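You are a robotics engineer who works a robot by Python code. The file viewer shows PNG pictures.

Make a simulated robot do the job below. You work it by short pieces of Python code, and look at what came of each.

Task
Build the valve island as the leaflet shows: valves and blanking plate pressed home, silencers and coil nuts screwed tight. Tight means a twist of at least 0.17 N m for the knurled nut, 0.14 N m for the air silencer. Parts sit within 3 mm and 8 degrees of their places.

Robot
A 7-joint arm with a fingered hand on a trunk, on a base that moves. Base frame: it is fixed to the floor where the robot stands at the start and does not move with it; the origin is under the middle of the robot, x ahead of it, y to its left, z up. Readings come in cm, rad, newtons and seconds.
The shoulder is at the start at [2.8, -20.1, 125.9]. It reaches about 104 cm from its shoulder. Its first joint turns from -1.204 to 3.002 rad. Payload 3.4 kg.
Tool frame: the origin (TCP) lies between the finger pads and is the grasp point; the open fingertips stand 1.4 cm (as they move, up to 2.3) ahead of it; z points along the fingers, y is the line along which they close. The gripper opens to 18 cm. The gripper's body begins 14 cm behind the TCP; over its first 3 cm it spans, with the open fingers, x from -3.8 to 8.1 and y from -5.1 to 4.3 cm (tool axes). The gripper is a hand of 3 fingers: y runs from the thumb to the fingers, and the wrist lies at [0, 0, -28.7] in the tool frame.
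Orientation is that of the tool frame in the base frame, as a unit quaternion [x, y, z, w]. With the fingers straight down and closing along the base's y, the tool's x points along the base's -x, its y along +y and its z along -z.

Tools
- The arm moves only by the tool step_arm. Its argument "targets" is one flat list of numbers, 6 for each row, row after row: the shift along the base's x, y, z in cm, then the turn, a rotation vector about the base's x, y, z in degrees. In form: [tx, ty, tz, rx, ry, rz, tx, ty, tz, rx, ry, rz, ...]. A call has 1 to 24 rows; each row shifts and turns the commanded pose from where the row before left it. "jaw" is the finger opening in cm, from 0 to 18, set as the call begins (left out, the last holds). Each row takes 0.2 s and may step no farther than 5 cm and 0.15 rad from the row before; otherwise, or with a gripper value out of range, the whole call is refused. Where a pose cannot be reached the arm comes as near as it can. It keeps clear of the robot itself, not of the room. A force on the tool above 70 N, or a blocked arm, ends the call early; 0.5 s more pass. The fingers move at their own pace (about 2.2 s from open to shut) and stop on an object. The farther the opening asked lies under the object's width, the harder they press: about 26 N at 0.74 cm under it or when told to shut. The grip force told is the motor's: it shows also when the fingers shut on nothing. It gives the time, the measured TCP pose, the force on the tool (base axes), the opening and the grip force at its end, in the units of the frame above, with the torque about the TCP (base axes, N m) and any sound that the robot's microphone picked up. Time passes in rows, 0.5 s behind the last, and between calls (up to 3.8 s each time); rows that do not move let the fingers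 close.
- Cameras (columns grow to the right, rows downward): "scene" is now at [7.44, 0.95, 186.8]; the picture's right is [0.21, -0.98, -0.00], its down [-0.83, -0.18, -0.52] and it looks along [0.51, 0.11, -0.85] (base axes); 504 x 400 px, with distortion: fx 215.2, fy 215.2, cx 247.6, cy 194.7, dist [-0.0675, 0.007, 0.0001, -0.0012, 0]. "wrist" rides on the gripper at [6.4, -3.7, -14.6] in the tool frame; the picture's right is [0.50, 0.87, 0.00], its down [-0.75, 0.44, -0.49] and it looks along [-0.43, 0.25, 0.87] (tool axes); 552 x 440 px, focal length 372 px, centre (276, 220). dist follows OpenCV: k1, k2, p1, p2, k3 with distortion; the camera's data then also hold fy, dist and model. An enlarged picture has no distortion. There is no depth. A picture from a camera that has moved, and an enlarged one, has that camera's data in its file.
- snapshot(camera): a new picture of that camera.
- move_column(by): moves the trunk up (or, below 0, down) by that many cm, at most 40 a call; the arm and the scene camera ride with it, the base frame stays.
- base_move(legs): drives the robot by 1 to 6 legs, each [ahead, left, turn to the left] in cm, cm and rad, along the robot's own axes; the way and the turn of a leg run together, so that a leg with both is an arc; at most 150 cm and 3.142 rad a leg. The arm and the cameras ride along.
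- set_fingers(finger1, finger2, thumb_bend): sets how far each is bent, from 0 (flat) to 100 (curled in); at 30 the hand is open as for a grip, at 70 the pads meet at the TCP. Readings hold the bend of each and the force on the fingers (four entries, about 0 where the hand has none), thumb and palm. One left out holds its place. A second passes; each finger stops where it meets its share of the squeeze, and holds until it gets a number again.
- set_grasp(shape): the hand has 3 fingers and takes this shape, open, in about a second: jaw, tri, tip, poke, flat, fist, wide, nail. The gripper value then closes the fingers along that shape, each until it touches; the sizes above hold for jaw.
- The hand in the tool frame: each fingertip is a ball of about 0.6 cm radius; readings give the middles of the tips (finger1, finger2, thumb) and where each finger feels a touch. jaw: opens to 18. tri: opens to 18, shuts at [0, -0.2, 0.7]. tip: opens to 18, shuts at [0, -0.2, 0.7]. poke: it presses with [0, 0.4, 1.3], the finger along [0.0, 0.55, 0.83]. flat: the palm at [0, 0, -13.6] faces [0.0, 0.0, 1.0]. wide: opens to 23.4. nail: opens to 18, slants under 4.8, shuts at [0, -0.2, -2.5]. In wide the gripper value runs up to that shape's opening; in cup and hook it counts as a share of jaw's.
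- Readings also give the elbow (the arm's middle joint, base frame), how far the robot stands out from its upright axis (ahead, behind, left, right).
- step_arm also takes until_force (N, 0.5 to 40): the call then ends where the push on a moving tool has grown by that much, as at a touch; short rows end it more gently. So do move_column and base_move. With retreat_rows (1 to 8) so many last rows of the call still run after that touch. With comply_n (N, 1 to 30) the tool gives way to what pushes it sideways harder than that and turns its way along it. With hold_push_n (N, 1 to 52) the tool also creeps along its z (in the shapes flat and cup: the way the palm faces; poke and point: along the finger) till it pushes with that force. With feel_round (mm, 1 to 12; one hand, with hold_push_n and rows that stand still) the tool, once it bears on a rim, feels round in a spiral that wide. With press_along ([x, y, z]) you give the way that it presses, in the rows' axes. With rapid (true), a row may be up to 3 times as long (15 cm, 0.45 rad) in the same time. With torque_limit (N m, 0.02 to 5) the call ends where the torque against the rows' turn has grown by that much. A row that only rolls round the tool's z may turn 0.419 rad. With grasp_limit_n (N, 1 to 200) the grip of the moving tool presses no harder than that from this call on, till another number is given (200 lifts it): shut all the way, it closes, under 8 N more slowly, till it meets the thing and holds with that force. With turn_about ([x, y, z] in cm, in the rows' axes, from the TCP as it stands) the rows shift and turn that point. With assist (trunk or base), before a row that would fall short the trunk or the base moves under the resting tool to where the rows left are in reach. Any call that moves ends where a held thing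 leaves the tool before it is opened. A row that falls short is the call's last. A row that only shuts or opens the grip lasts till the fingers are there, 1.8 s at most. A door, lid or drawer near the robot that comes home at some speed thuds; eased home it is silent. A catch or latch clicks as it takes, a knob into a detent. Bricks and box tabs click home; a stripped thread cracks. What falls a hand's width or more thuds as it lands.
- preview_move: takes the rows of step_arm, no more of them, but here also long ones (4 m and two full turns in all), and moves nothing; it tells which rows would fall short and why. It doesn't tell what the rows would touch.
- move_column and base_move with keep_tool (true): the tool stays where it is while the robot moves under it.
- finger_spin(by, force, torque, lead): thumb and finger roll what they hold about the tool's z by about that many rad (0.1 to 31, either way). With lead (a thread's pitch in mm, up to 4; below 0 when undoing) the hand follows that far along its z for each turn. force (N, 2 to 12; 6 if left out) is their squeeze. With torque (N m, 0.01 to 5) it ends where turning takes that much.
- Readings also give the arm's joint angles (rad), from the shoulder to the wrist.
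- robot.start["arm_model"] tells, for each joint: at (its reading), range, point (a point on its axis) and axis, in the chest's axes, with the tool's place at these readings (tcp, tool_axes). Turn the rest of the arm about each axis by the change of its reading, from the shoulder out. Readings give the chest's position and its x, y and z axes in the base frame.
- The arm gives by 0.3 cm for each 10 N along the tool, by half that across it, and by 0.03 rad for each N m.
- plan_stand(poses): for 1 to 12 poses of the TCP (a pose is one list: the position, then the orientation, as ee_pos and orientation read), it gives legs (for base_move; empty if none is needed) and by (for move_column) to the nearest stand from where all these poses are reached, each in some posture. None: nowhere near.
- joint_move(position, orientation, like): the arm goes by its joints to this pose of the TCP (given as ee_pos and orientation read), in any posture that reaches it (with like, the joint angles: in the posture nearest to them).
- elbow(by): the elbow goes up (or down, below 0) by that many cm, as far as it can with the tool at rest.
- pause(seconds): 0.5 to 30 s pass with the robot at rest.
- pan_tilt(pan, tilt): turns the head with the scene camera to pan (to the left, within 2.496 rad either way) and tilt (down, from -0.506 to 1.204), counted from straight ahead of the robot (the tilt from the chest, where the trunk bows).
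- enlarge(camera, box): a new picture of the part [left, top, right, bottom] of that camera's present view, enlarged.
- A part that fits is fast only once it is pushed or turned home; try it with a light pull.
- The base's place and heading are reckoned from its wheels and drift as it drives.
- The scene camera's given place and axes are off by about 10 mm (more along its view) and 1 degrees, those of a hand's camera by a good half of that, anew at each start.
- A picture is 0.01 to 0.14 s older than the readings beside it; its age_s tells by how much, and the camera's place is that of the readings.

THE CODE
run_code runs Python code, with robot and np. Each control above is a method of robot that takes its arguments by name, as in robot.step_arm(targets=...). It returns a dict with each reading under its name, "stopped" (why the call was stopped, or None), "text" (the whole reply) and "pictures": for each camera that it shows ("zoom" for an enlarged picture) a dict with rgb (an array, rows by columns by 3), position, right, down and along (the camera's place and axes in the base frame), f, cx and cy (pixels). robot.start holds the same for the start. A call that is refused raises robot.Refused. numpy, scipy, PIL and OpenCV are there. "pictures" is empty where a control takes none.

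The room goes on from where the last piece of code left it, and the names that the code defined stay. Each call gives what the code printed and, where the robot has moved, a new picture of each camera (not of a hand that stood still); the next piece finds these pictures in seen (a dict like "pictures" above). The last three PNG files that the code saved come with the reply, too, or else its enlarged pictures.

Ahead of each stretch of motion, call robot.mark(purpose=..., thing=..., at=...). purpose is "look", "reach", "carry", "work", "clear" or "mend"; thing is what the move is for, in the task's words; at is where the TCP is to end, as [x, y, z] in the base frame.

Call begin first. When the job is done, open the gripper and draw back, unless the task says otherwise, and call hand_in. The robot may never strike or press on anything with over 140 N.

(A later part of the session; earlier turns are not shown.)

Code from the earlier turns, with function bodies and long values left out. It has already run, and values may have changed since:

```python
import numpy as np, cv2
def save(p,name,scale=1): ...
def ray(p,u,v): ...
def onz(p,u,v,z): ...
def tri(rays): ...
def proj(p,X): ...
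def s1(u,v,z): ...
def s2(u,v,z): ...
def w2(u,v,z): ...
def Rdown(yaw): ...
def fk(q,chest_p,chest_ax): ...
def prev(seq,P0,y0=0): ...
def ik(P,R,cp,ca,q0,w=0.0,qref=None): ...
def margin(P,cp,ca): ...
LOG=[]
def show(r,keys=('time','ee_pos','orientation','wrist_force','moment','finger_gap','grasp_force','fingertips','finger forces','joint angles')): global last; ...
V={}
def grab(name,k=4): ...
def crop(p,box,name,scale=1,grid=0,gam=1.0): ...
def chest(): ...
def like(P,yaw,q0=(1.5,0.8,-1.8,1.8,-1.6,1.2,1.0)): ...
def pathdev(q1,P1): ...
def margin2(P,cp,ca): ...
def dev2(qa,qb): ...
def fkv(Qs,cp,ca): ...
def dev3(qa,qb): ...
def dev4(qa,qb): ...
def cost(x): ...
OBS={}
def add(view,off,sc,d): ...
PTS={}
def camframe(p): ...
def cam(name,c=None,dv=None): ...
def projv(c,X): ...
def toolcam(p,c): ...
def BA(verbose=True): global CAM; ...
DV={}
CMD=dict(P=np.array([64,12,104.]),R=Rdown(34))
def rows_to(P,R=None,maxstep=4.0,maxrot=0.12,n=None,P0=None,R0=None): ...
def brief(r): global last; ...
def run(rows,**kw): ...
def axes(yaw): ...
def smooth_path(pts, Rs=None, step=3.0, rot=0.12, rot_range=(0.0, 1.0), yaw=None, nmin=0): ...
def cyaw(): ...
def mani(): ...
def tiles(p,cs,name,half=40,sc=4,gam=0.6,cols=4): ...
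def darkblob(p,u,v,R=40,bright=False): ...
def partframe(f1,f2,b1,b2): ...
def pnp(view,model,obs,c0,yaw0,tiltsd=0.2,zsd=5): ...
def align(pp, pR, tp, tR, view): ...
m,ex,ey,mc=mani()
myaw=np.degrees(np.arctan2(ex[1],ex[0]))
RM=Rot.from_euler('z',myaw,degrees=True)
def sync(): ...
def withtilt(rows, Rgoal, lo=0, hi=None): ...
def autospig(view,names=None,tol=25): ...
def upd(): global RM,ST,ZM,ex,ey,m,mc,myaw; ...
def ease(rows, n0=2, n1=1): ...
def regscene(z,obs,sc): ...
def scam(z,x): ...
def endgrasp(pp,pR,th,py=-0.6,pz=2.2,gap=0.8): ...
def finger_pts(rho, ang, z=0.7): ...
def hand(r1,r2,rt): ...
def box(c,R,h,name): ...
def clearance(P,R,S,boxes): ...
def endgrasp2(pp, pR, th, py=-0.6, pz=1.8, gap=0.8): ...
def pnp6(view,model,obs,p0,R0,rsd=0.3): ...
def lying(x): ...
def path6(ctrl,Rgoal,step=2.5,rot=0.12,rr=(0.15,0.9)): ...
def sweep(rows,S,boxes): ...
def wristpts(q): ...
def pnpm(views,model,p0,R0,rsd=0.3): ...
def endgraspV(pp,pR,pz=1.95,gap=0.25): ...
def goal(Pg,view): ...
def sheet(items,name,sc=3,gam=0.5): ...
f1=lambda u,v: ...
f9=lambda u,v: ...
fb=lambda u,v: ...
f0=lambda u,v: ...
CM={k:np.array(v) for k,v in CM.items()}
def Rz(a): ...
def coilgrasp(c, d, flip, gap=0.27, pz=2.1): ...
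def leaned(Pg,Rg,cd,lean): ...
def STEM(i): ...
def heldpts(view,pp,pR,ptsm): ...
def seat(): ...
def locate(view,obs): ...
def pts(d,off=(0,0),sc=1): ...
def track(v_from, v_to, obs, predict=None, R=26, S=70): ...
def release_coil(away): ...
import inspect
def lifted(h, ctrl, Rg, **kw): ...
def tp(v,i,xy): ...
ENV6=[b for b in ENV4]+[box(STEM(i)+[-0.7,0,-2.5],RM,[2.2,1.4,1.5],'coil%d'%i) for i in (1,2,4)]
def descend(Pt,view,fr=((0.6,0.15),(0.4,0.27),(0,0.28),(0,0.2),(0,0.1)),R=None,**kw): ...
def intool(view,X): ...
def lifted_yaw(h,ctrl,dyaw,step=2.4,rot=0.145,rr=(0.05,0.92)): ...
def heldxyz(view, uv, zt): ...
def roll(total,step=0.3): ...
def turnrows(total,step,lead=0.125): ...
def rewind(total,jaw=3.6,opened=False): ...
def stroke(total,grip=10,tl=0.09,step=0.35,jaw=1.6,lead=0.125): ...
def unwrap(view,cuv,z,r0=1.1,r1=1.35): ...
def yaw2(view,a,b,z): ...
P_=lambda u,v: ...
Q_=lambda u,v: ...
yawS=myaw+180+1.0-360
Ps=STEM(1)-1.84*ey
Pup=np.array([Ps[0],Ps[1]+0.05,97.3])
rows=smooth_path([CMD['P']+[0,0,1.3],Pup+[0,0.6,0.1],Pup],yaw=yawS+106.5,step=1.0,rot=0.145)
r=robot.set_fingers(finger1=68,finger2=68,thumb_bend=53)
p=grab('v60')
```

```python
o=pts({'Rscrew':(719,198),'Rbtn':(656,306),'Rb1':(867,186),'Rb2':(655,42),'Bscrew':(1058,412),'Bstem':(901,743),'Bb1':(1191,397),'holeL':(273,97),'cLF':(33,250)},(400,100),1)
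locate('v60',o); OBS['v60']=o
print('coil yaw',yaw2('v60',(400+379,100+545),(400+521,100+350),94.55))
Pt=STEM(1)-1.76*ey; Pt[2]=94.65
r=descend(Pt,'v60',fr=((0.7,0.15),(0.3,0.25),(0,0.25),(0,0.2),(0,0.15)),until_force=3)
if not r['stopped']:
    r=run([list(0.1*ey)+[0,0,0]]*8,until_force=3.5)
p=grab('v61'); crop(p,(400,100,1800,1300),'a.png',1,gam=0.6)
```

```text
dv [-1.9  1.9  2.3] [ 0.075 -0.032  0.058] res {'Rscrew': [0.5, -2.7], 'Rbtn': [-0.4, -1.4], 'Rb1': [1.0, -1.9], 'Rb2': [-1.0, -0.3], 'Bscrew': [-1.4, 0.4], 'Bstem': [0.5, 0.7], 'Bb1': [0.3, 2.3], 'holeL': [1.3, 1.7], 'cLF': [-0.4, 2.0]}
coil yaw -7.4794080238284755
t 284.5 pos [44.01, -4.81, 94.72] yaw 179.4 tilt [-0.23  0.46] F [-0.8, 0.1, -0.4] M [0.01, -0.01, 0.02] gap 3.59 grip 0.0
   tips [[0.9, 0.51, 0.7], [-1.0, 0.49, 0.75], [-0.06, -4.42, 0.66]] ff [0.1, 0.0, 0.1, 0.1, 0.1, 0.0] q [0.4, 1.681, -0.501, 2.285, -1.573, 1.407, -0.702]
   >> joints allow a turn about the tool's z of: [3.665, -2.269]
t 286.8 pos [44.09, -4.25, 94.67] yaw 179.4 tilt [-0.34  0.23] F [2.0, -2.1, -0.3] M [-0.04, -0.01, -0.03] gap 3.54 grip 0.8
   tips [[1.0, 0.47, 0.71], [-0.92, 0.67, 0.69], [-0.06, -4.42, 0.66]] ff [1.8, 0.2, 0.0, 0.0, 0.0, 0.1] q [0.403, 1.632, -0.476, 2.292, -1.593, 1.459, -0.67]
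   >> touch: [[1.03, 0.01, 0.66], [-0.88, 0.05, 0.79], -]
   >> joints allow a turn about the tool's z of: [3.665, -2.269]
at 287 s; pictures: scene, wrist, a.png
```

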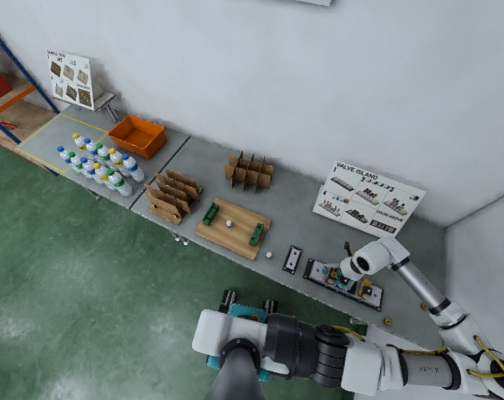

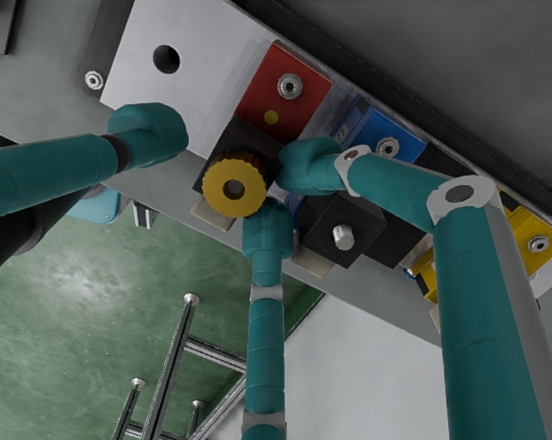

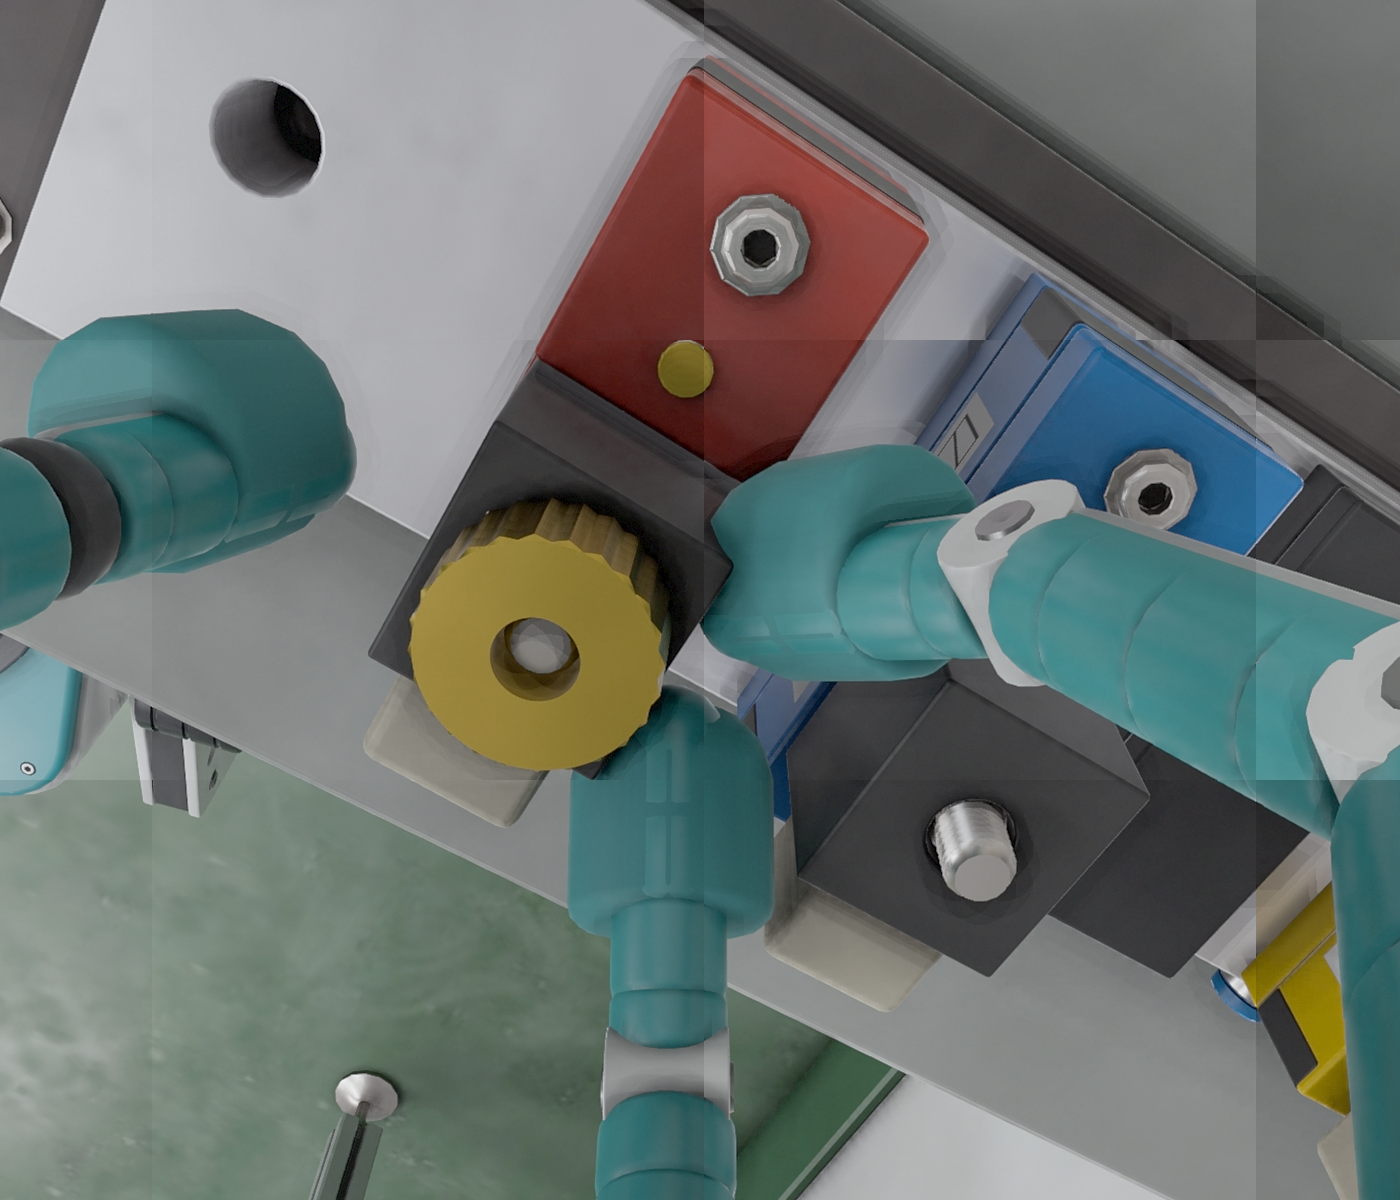

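```python
o=pts({'Rscrew':(760,248),'Rbtn':(686,369),'Rb1':(931,237),'Rb2':(688,74),'Bscrew':(1154,496),'Bstem':(982,876),'Bb1':(1305,481),'holeL':(267,137),'cLF':(0,303)},(400,100),1)
locate('v61',o); OBS['v61']=o
cp1,cR1=pnp6('v61',CM,pts({'b2':(498,420),'b1':(734,566),'f2':(367,656),'f1':(598,780)},(400,100),1),STEM(1)-[0,0,3.9],RM,rsd=0.02)
cp1,cR1=pnp6('v61',CM,pts({'b2':(948,682),'b1':(1151,796),'f2':(798,875),'f1':(991,977)},(400,100),1),STEM(2)-[0,0,3.9],RM,rsd=0.02)
cc=cam('v61')
print([ (z,np.round(onz(cc,400+535,100+658,z)-onz(cc,400+539,100+646,95.43),3)) for z in (95.6,95.7,95.8)])
```

```text
dv [10.7  3.3 -3.8] [-0.039 -0.214 -0.183] res {'Rscrew': [6.2, 2.3], 'Rbtn': [5.8, 3.8], 'Rb1': [5.5, -1.0], 'Rb2': [3.5, 1.2], 'Bscrew': [-4.6, -3.4], 'Bstem': [-7.5, 0.0], 'Bb1': [-2.3, -4.7], 'holeL': [-4.5, -1.0], 'cLF': [-3.5, 2.9]}
pose [44.187 -2.902 91.628] rot from guess [-1.562 -0.326 -0.548] res [-1.1  1.4  3.1 -1.8  1.5  0.8 -3.6 -0.4] sd [0.059 0.039 0.069] [0.757 0.738 0.259]
pose [44.001 -8.241 91.418] rot from guess [-0.094 -0.872 -0.111] res [ 0.2 -1.3 -0.6  0.8  0.3  1.1  0.1 -0.5] sd [0.057 0.058 0.079] [0.655 0.643 0.297]
[(95.6, array([-0.055, -0.005,  0.17 ])), (95.7, array([-0.007,  0.005,  0.27 ])), (95.8, array([0.04 , 0.015, 0.37 ]))]
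at 287 s; pictures: none, as the robot has not moved
```

```python
robot.mark(purpose='reach',thing='knurled nut',at=[44.19,-3.05,96.3])
r=run([list(-0.4*ey)+[0,0,0],list(-0.1*ey+[0,0,0.7])+[0,0,0],[0,0,1.2,0,0,0],[0,0,0.8,0,0,0]])
print(CMD['P'])
Pt=np.array([44.19,-3.05,96.3])
rows=smooth_path([CMD['P']+[0,1.0,0.3],Pt+[0,0,1.5],Pt],yaw=75,step=0.8,rot=0.145,rot_range=(0,0.95))
print(len(rows),np.round(np.cumsum(rows,0)[:,:3]+CMD['P'],2))
r=run(rows,jaw=3.5,until_force=4)
p=grab('v62'); crop(p,(700,400,1500,1100),'a.png',1.5,gam=0.5)
o2=track('v59','v62',OBS['v59'],predict=True); locate('v62',o2); OBS['v62']=o2
```

```text
t 287.8 pos [43.98, -4.31, 94.78] yaw 179.4 tilt [-0.34  0.46] F [0.3, 1.0, -1.4] M [-0.01, -0.04, 0.0] gap 3.57 grip 0.1
   tips [[1.04, 0.62, 0.83], [-1.06, 0.53, 0.72], [-0.06, -4.42, 0.66]] ff [0.1, 0.0, 0.0, 0.1, 0.0, 0.1] q [0.4, 1.649, -0.482, 2.292, -1.585, 1.442, -0.679]
   >> joints allow a turn about the tool's z of: [3.665, -2.269]
   >> stopped in row 3: the held thing left the tool; the commanded pose is now the measured one
   stopped: stopped in row 3: the held thing left the tool; the commanded pose is now the measured one
[43.98 -4.31 94.78]
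10 [[43.98 -4.07 94.91]
 [44.   -3.87 95.1 ]
 [44.01 -3.71 95.33]
 [44.03 -3.57 95.57]
 [44.05 -3.46 95.82]
 [44.07 -3.36 96.07]
 [44.1  -3.26 96.33]
 [44.13 -3.17 96.59]
 [44.18 -3.06 96.67]
 [44.19 -3.05 96.3 ]]
t 289.4 pos [44.31, -3.59, 95.33] yaw -155.6 tilt [-0.41  0.26] F [2.8, -0.6, -1.1] M [-0.04, -0.02, 0.03] gap 3.49 grip 9.1
   tips [[1.52, 0.99, 0.73], [-1.05, 0.71, 0.45], [0.02, -2.73, 0.58]] ff [7.5, 5.5, 0.0, 0.0, 6.7, 0.0] q [0.408, 1.602, -0.449, 2.293, -1.592, 1.501, -1.094]
   >> touch: [[1.14, 0.81, 0.64], [-0.88, 0.38, 0.56], [-0.25, -2.38, 0.57]]
   >> joints allow a turn about the tool's z of: [4.014, -1.745]
   >> stopped in row 5: the force on the tool changed by as much as was asked; the commanded pose now lies on the row's line, as far along as the tool got
   stopped: stopped in row 5: the force on the tool changed by as much as was asked; the commanded pose now lies on the row's line, as far along as the tool got
dv [ 2.6  1.3 -1. ] [-0.389  0.767 -0.023] res {'Rf2': [-3.9, -1.8]}
at 289 s; pictures: scene, wrist, a.png
```

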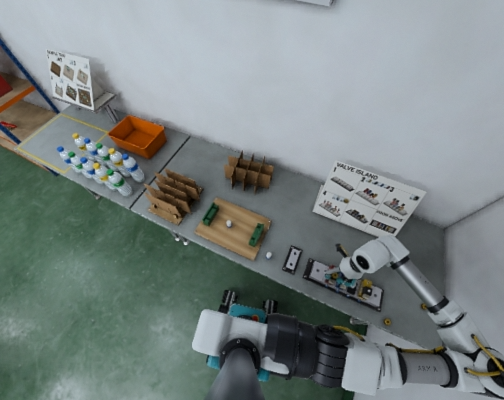

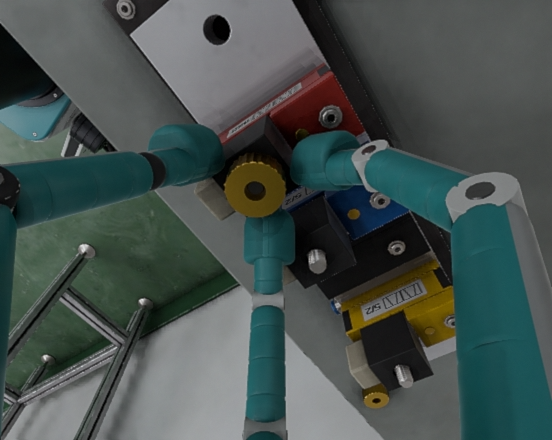

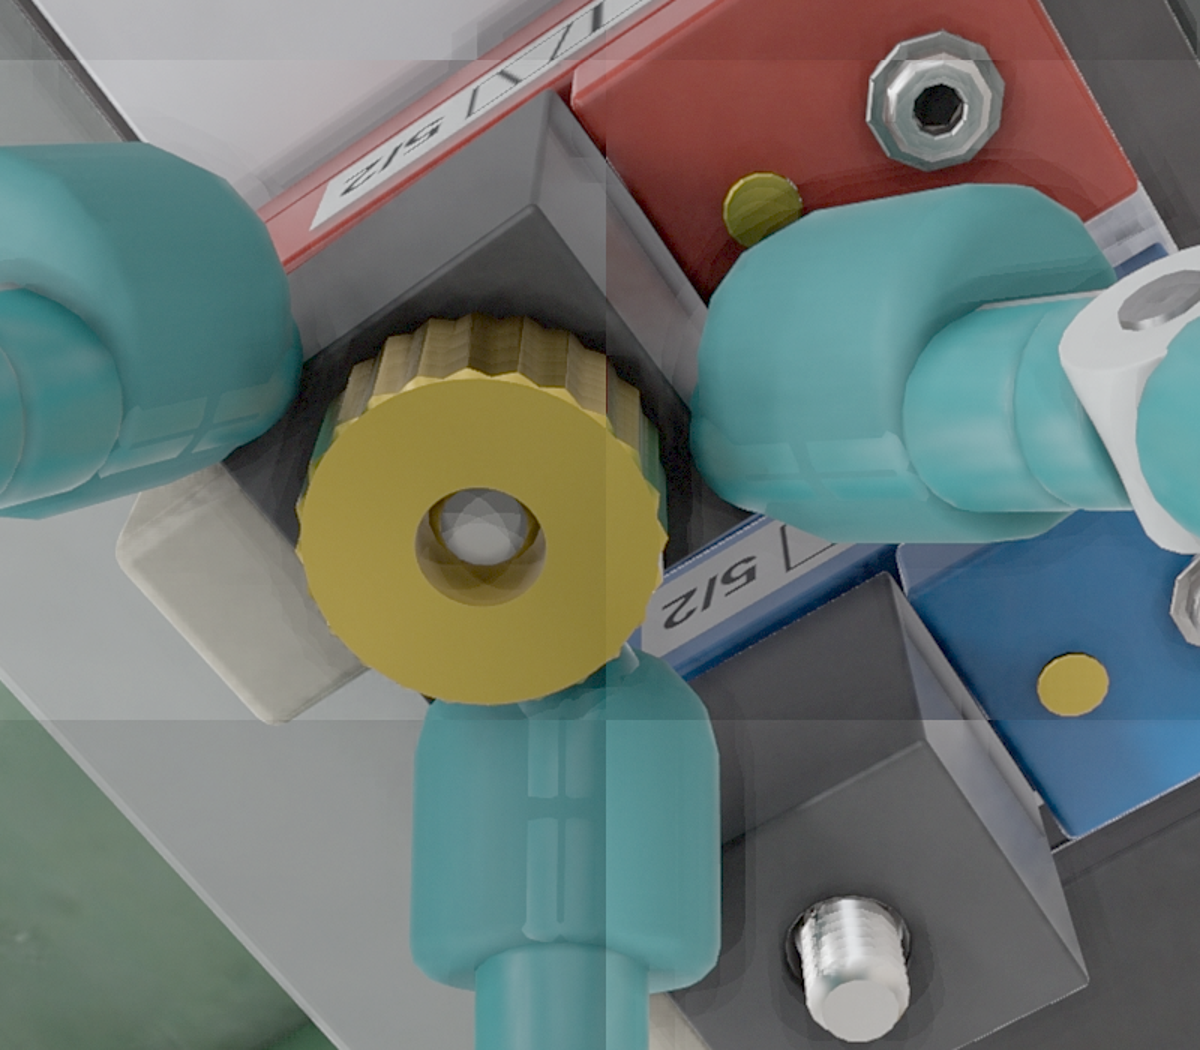

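```python
DV.pop('v62',None)
o=pts({'Rscrew':(937,108),'Rb1':(1139,188),'Rm2':(574,100),'Rbtn':(762,210)},(700,400),1.5)
o['holeL']=(217*4+2,30*4+2)
locate('v62',o)
print('red coil',yaw2('v62',P_(303,362),P_(535,205),94.58),yaw2('v62',P_(690,410),P_(535,205),94.58)-90,yaw2('v62',P_(665,570),P_(757,517),94.58))
print('red valve edge',yaw2('v62',P_(285,272),P_(560,100),91.46))
print('blue coil',yaw2('v62',P_(722,848),P_(922,742),94.55),yaw2('v62',P_(1090,982),P_(922,742),94.55)-90)
crop(V['v62'],(400,0,1900,1760),'a.png',0.75,gam=0.6)
```

```text
dv [-0.9  0.2  1.8] [ 0.033 -0.059  0.042] res {'Rscrew': [0.6, -0.5], 'Rb1': [1.3, -1.6], 'Rm2': [-2.5, 0.1], 'Rbtn': [0.4, 1.1], 'holeL': [0.5, 1.1]}
red coil 0.4525005765372392 2.1780067541928645 -0.9136354496015444
red valve edge -2.114764289241826
blue coil -0.9478231437916207 0.14702095639145796
at 289 s; pictures: a.png
```

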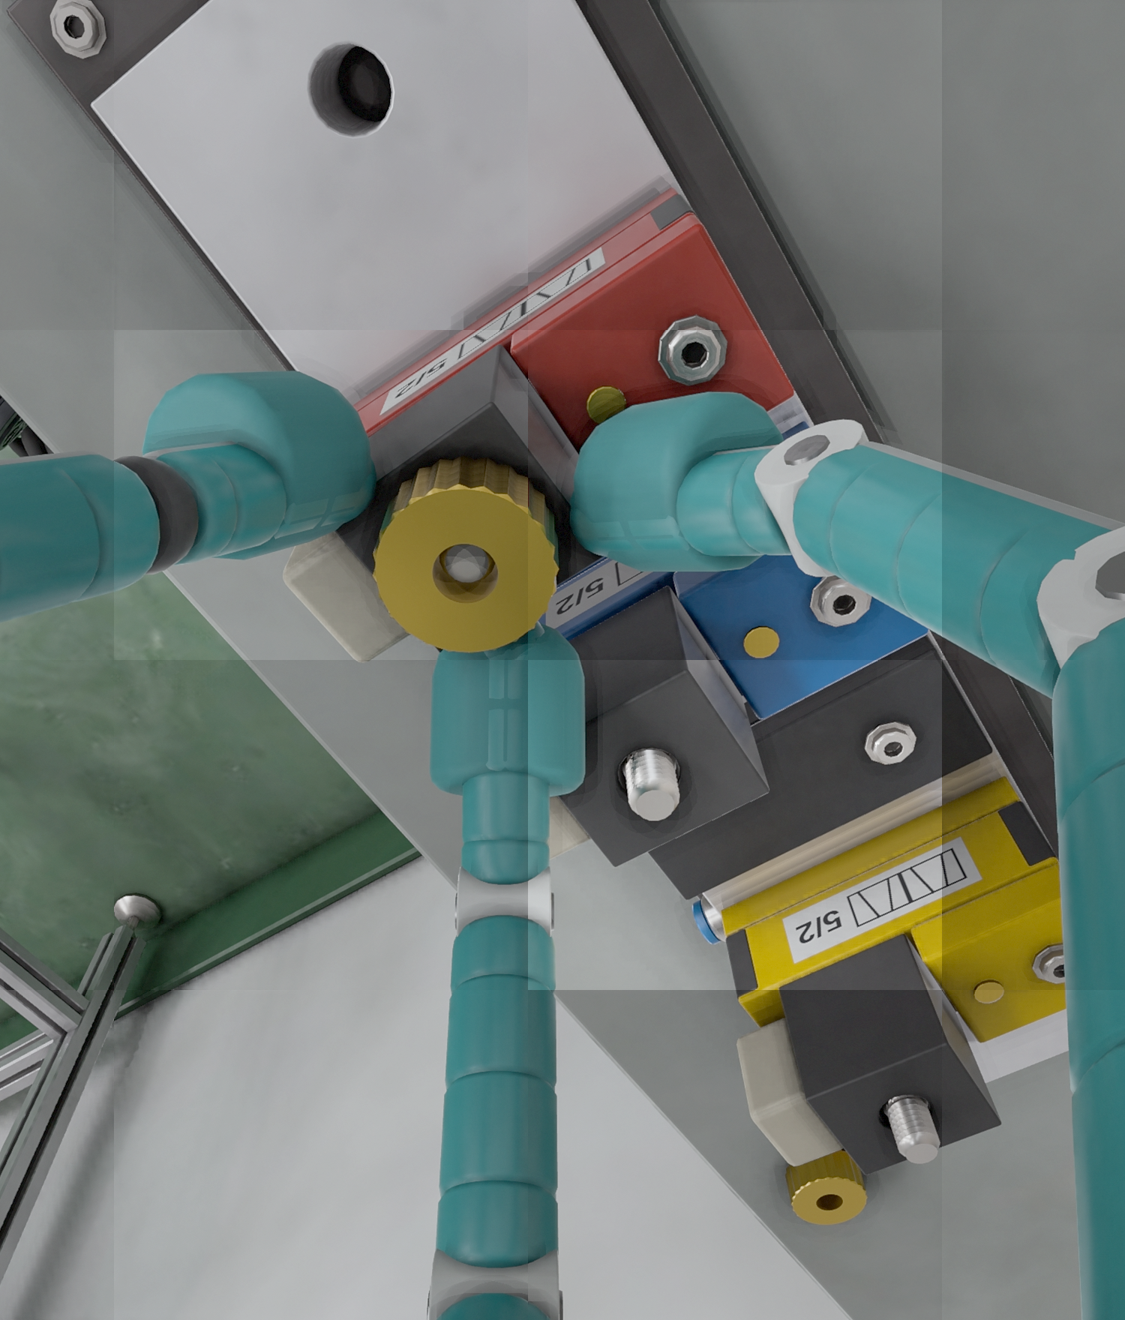

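```python
def goto(Pt,n=3,R=None,**kw):
    # straight to Pt; goes on once if the call ends only because a touch was released
    r=run(rows_to(Pt,R,n=n),**kw)
    if r['stopped'] and 'left the tool' in r['stopped']:
        sync(); kw.pop('jaw',None); r=run(rows_to(Pt,R,n=n),**kw)
    return r
robot.mark(purpose='mend',thing='knurled nut',at=[44.19,-3.05,96.3])
sync(); Pt=np.array([44.19,-3.05,96.32]); d=Pt-CMD['P']
r=run([[0]*6,list(d*[0.6,0.6,0.2])+[0,0,0],list(d*[0.4,0.4,0.5])+[0,0,0],list(d*[0,0,0.3])+[0,0,0]],jaw=4.2)
p=grab('v63'); crop(p,(700,400,1500,1100),'a.png',1.5,gam=0.5); crop(p,(400,0,1900,1760),'b.png',0.75,gam=0.6)
```

```text
t 291.4 pos [43.9, -3.21, 96.15] yaw -156.0 tilt [-0.43  0.38] F [-0.3, -0.5, -0.2] M [-0.03, 0.03, 0.0] gap 4.1 grip 0.1
   tips [[2.37, 1.41, 0.88], [-2.32, 1.44, 0.76], [-0.02, -2.67, 0.67]] ff [0.0, 0.0, 0.0, 0.0, 0.1, 0.1] q [0.426, 1.578, -0.424, 2.3, -1.578, 1.55, -1.073]
   >> joints allow a turn about the tool's z of: [4.014, -1.92]
at 291 s; pictures: scene, wrist, a.png, b.png
```

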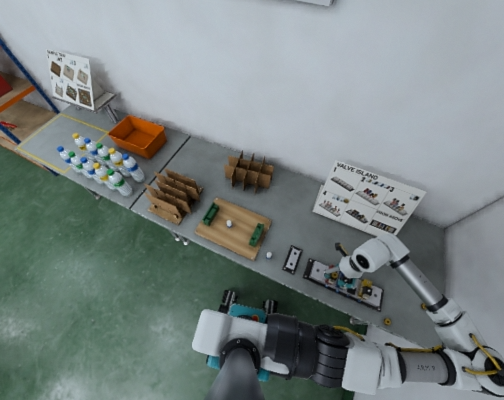

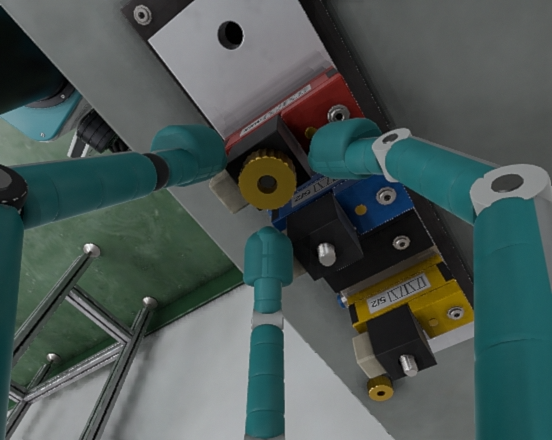

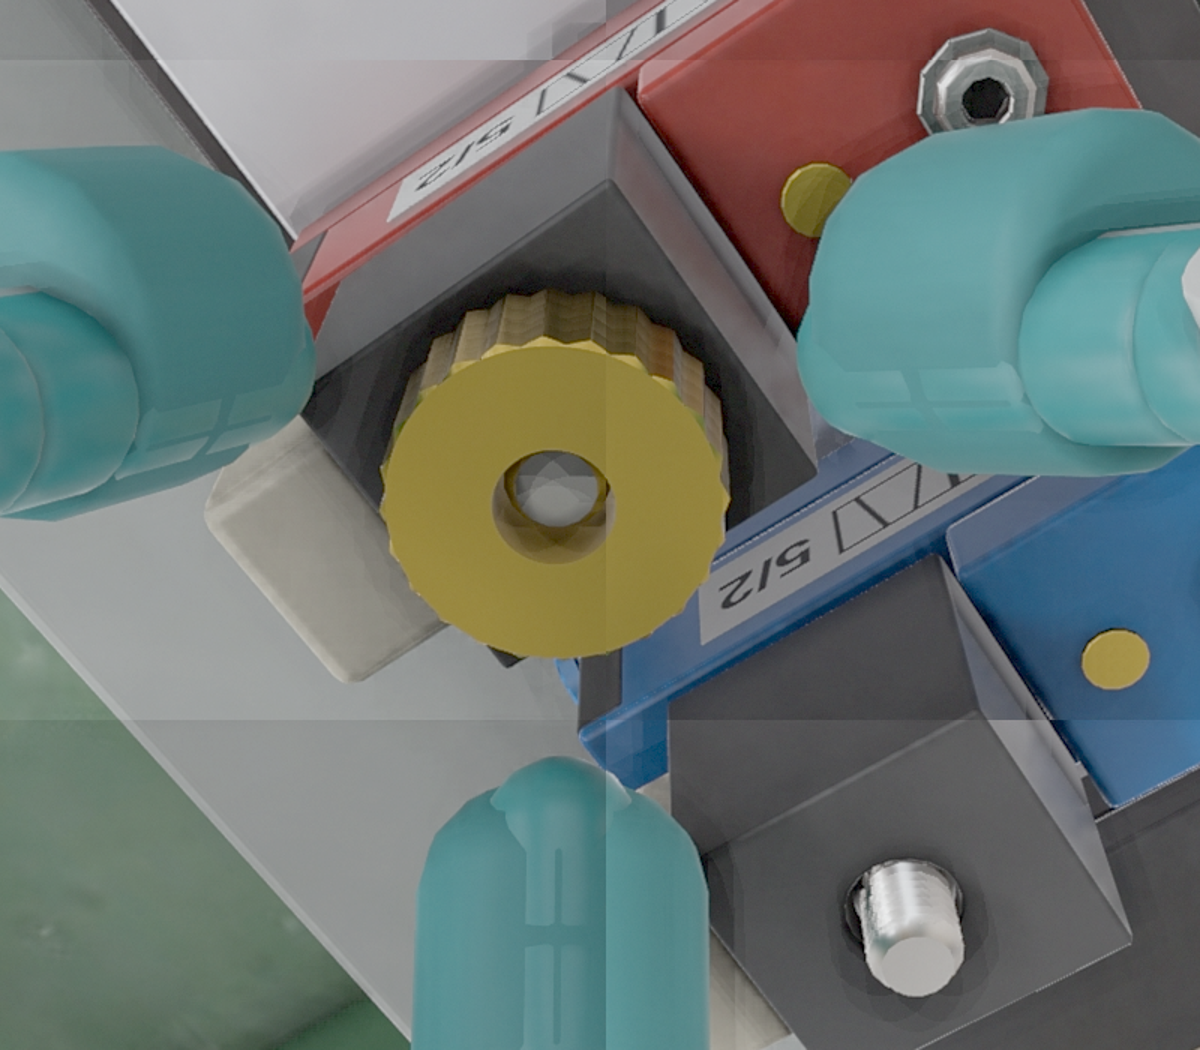

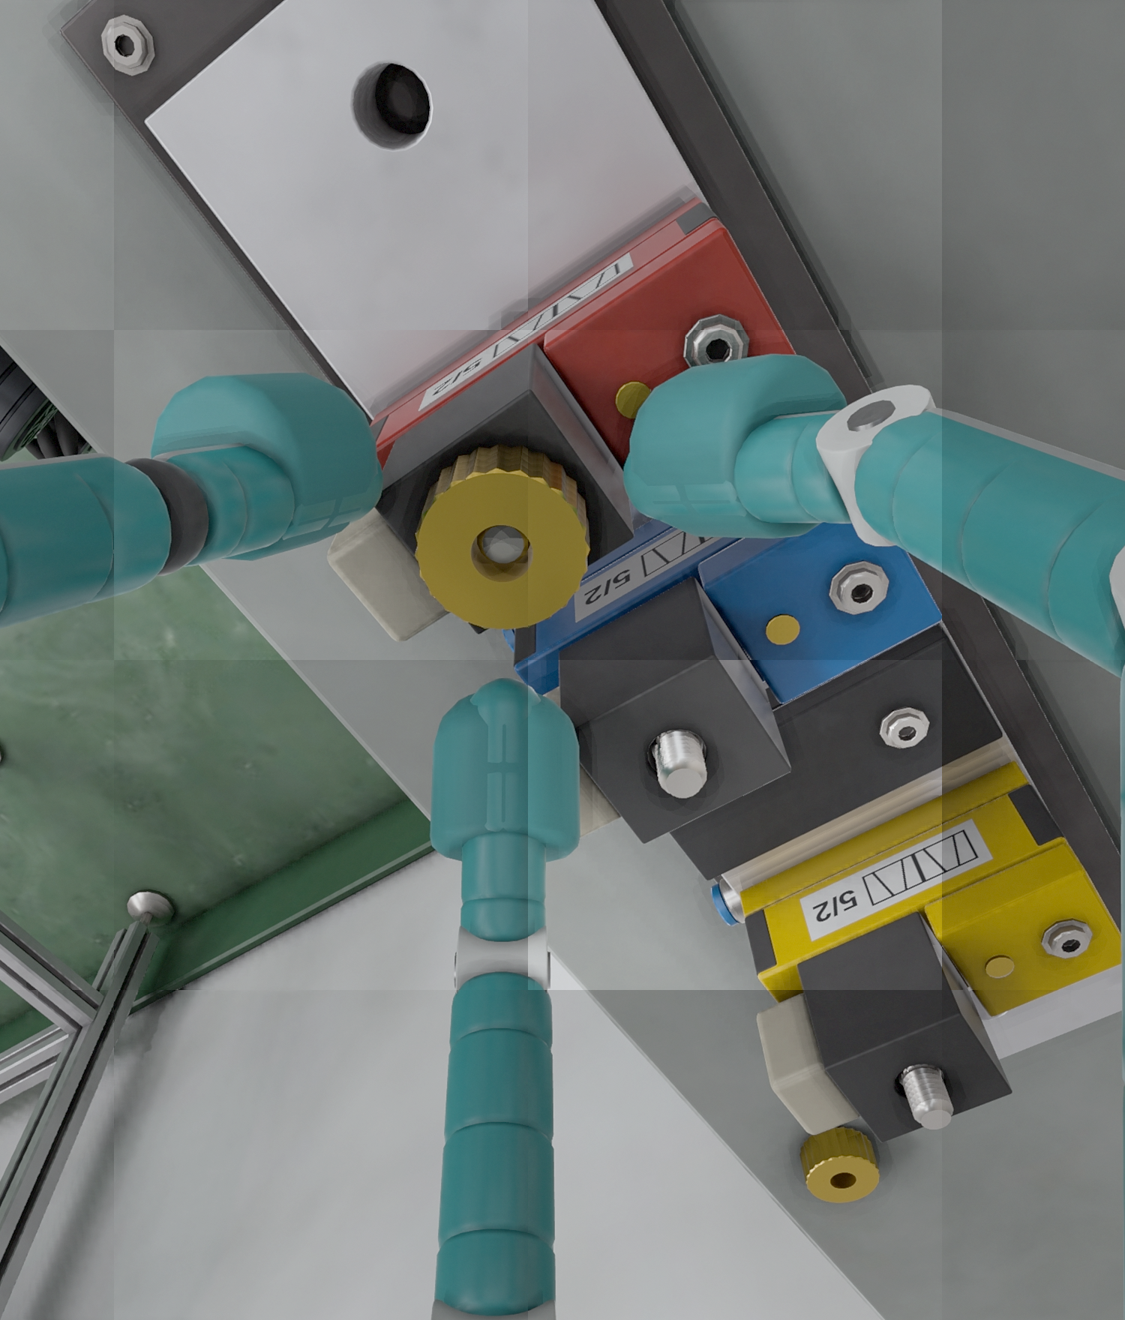

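```python
o=pts({'holeL':(392,106),'cLF':(145,122),'scLF':(124,46),'Rscrew':(718,350),'Rb2':(720,225),'Bscrew':(862,593),'Bbtn':(782,630),'Bstem':(684,779),'Kk_screw':(906,732),'Yscrew':(1070,944),'Ybtn':(1000,967),'Ystem':(936,1115)},(400,0),0.75)
locate('v63',o); OBS['v63']=o; cc=cam('v63')
st=onz(cc,*P_(556,489),95.43); print('stem',st)
print([ (z,np.round(onz(cc,*P_(554,506),z)-st,3)) for z in (95.6,95.7,95.8)])
c=np.r_[st[:2],95.72]; print('nut in tool',intool('v63',c), 'true TCP',V['v63']['P']+DV['v63'][3:])
cp1,cR1=pnp6('v63',CM,pts({'b2':(610,180),'b1':(819,474),'f1':(510,667),'0b2':(620,88)},(700,400),1.5),STEM(1)-[0,0,3.9],RM,rsd=0.05)
cp1,cR1=pnp6('v63',CM,pts({'b2':(978,712),'b1':(1133,944),'0b2':(940,553)},(700,400),1.5)|pts({'f1':(644,843)},(400,0),0.75),STEM(2)-[0,0,3.9],RM,rsd=0.05)
print('nutB',onz(cc,400+843/0.75,1180/0.75,86.22))
```

```text
dv [ 0.3  1.8 -0.9] [-0.032  0.006 -0.059] res {'holeL': [-1.6, -1.0], 'cLF': [-1.5, 0.2], 'scLF': [1.3, 1.4], 'Rscrew': [0.7, 1.5], 'Rb2': [5.5, 3.0], 'Bscrew': [-2.3, -5.0], 'Bbtn': [-1.4, -3.7], 'Bstem': [-1.6, 1.2], 'Kk_screw': [-0.6, 0.3], 'Yscrew': [0.9, -1.1], 'Ybtn': [-0.7, -1.3], 'Ystem': [0.3, 3.8]}
stem [44.156 -2.954 95.43 ]
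[(95.6, array([-0.042, -0.042,  0.17 ])), (95.7, array([-0.013, -0.008,  0.27 ])), (95.8, array([0.017, 0.027, 0.37 ]))]
nut in tool [ 0.367 -0.107  0.37 ] true TCP [43.868 -3.204 96.091]
pose [44.159 -3.003 91.588] rot from guess [-1.599 -0.034  1.246] res [ 0.4  0.6 -0.3 -1.1 -0.5  0.7  0.3 -0.2] sd [0.026 0.029 0.075] [0.461 0.451 0.321]
pose [44.024 -8.161 91.557] rot from guess [ 0.018 -0.926 -0.587] res [ 0.1  0.2 -0.1 -0.7  0.3  0.  -0.2  0.5] sd [0.031 0.057 0.083] [0.549 0.496 0.385]
nutB [ 36.885 -31.503  86.22 ]
at 291 s; pictures: none, as the robot has not moved
```

```python
robot.mark(purpose='work',thing='knurled nut',at=[44.18,-2.97,96.22])
d=np.array([44.18,-2.97,96.2])-(V['v63']['P']+DV['v63'][3:])
r=run([list(d*0.6)+[0,0,0],list(d*0.4)+[0,0,0]],jaw=3.4)
r=run([[0]*6]*2,jaw=1.6,grasp_limit_n=10)
p=grab('v64'); crop(p,(700,400,1500,1100),'a.png',1.5,gam=0.5)
```

```text
t 292.4 pos [44.25, -2.98, 96.41] yaw -156.0 tilt [-0.46  0.49] F [-0.6, -0.3, -0.2] M [0.02, 0.0, 0.01] gap 3.37 grip 0.2
   tips [[1.93, 1.17, 0.7], [-1.95, 1.19, 0.73], [-0.04, -2.31, 0.7]] ff [0.1, 0.1, 0.0, 0.1, 0.0, 0.0] q [0.436, 1.55, -0.415, 2.295, -1.583, 1.58, -1.068]
   >> joints allow a turn about the tool's z of: [4.014, -1.92]
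t 294.2 pos [44.24, -2.97, 96.36] yaw -155.9 tilt [-0.46  0.49] F [-1.1, -0.2, 0.4] M [0.02, -0.04, 0.05] gap 2.24 grip 7.1
   tips [[1.37, 0.86, 0.71], [-1.36, 0.8, 0.68], [-0.1, -1.78, 0.71]] ff [5.1, 6.7, 0.0, 0.0, 6.5, 0.1] q [0.436, 1.546, -0.415, 2.295, -1.585, 1.583, -1.068]
   >> mean force: [-0.76, 0.12, 0.06]
   >> touch: [[0.93, 0.6, 0.61], [-1.17, 0.63, 0.71], [0.12, -1.29, 0.74]]
   >> joints allow a turn about the tool's z of: [4.014, -1.92]
at 294 s; pictures: scene, wrist, a.png
```

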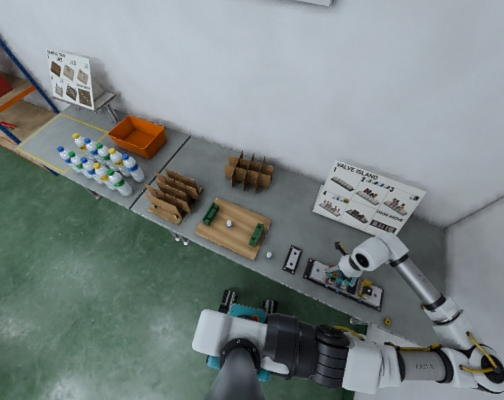

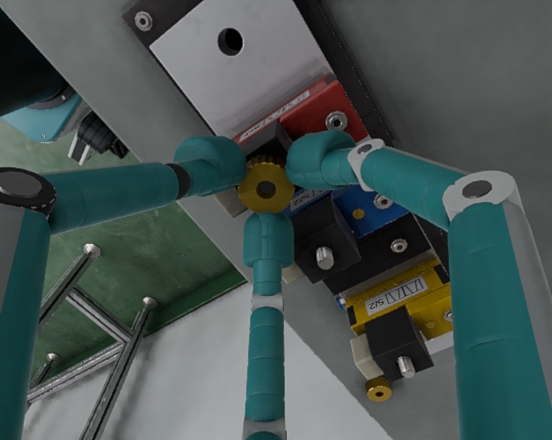

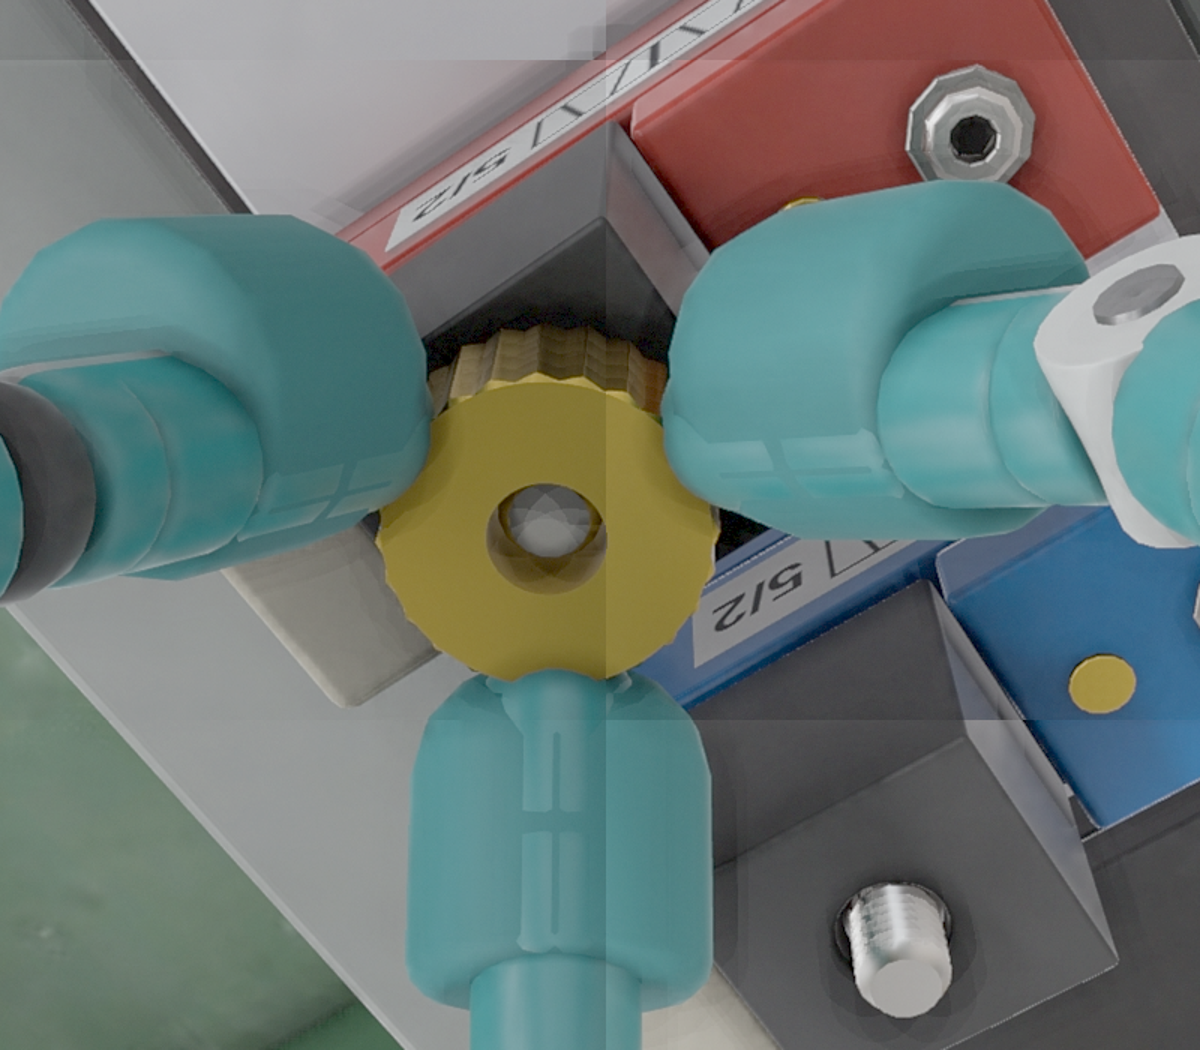

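```python
rows=turnrows(3.6,0.16); rows[0,2]-=0.04; rows[1,2]-=0.04
r=run(rows,jaw=1.2,grasp_limit_n=12,torque_limit=0.1)
print(r['bend'])
p=grab('v65'); crop(p,(700,400,1500,1100),'a.png',1.5,gam=0.5)
```

```text
t 299.5 pos [44.29, -2.97, 96.23] yaw -1.9 tilt [ 0.11 -0.12] F [-1.9, -0.5, -0.3] M [-0.02, 0.03, 0.13] gap 2.27 grip 12.1
   tips [[1.54, 0.76, 0.69], [-1.16, 0.85, 0.74], [0.04, -1.61, 0.65]] ff [11.5, 10.5, 0.0, 0.0, 11.2, 0.0] q [0.424, 1.538, -0.4, 2.3, -1.602, 1.592, 2.538]
   >> touch: [[1.22, 0.65, 0.76], [-0.95, 0.58, 0.79], [0.09, -1.22, 0.66]]
   >> joints allow a turn about the tool's z of: [0.349, -5.411]
[65.0, 66.0, 65.0]
at 300 s; pictures: scene, wrist, a.png
```

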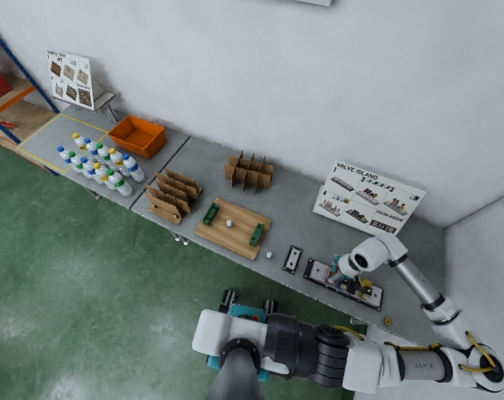

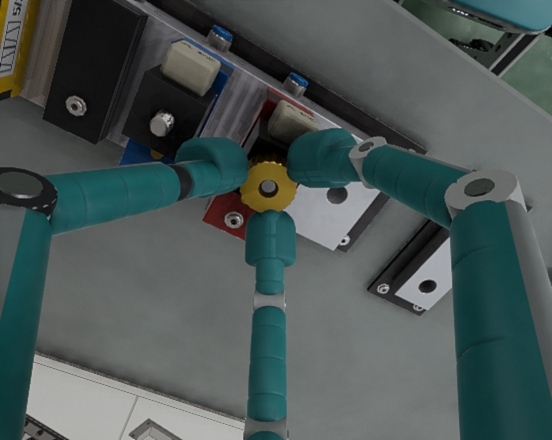

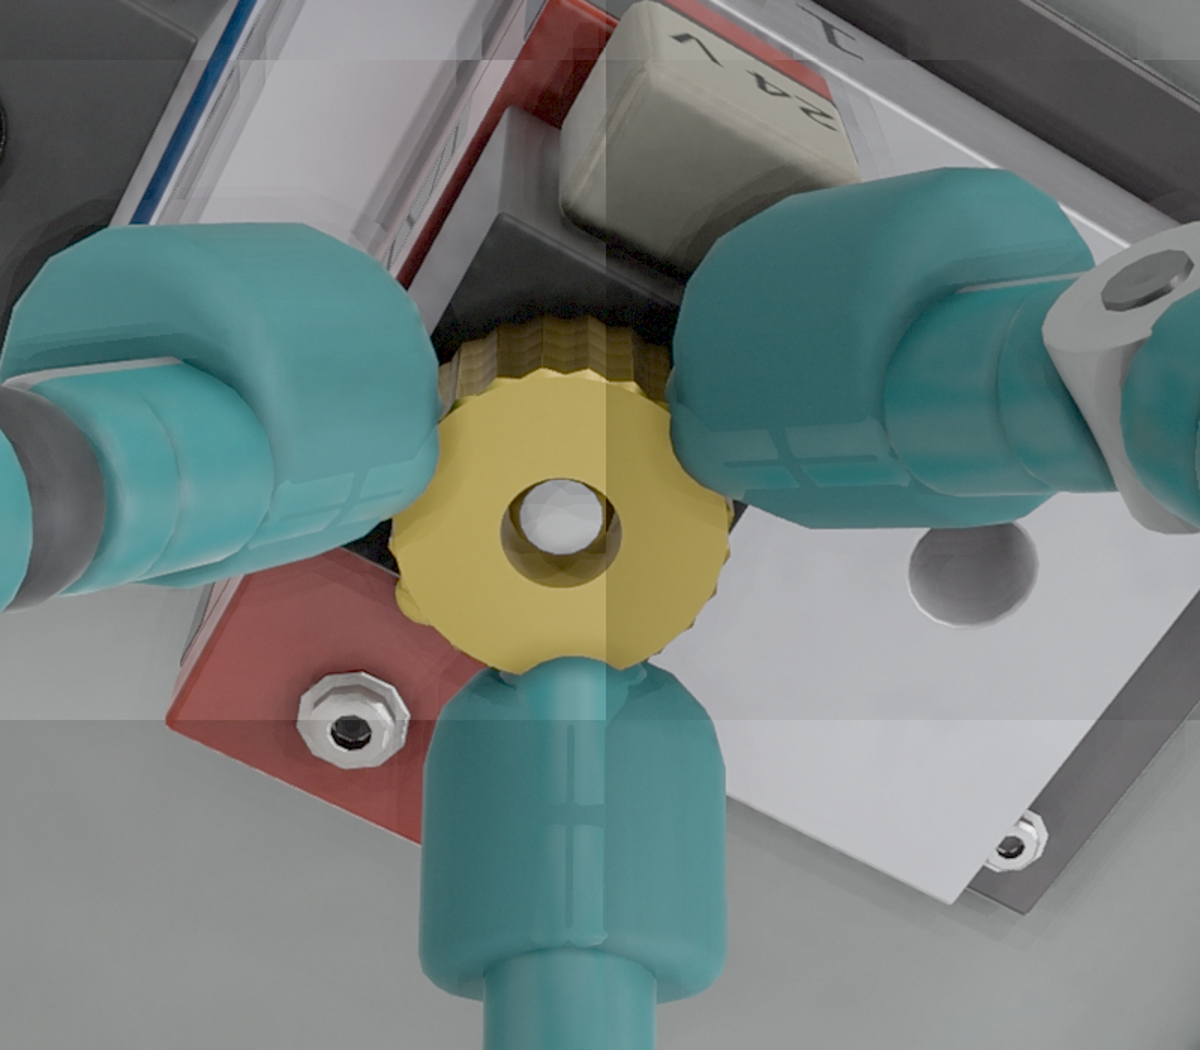

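```python
o=pts({'Rscrew':(351,733),'Rb1':(164,722),'holeL':(972,568),'cLB':(950,905)},(700,400),1.5); locate('v65',o)
print('red coil',yaw2('v65',P_(500,213),P_(432,335),94.58),yaw2('v65',P_(500,213),P_(680,312),94.58)-90)
print([l['moment'][2] for l in LOG[-14:]])
r=run(turnrows(0.33,0.085),jaw=1.0,grasp_limit_n=16,torque_limit=0.14)
p=grab('v66'); crop(p,(700,400,1500,1100),'a.png',1.5,gam=0.5)
```

```text
dv [ 2. -1. -2.] [-0.001 -0.112 -0.036] res {'Rscrew': [-0.6, -3.1], 'Rb1': [-0.2, -0.1], 'holeL': [-1.2, 3.1], 'cLB': [1.6, 0.3]}
red coil -0.038651857477804974 0.04548137637249283
[-0.02, 0.04, 0.1, 0.0, 0.01, 0.02, 0.02, -0.03, 0.0, 0.03, 0.0, 0.01, 0.05, 0.13]
t 301.7 pos [44.35, -3.03, 96.26] yaw -20.9 tilt [-0.2  -0.43] F [3.3, -0.8, 0.2] M [0.02, -0.02, 0.12] gap 2.34 grip 16.5
   tips [[1.16, 0.96, 0.58], [-1.05, 0.81, 0.55], [-0.03, -1.72, 0.62]] ff [13.5, 13.2, 0.0, 0.0, 18.1, 0.0] q [0.429, 1.522, -0.396, 2.3, -1.607, 1.614, 2.875]
   >> touch: [[0.97, 0.67, 0.67], [-0.91, 0.49, 0.69], [0.1, -1.41, 0.54]]
   >> joints allow a turn about the tool's z of: [0.0, -5.76]
at 302 s; pictures: scene, wrist, a.png
```

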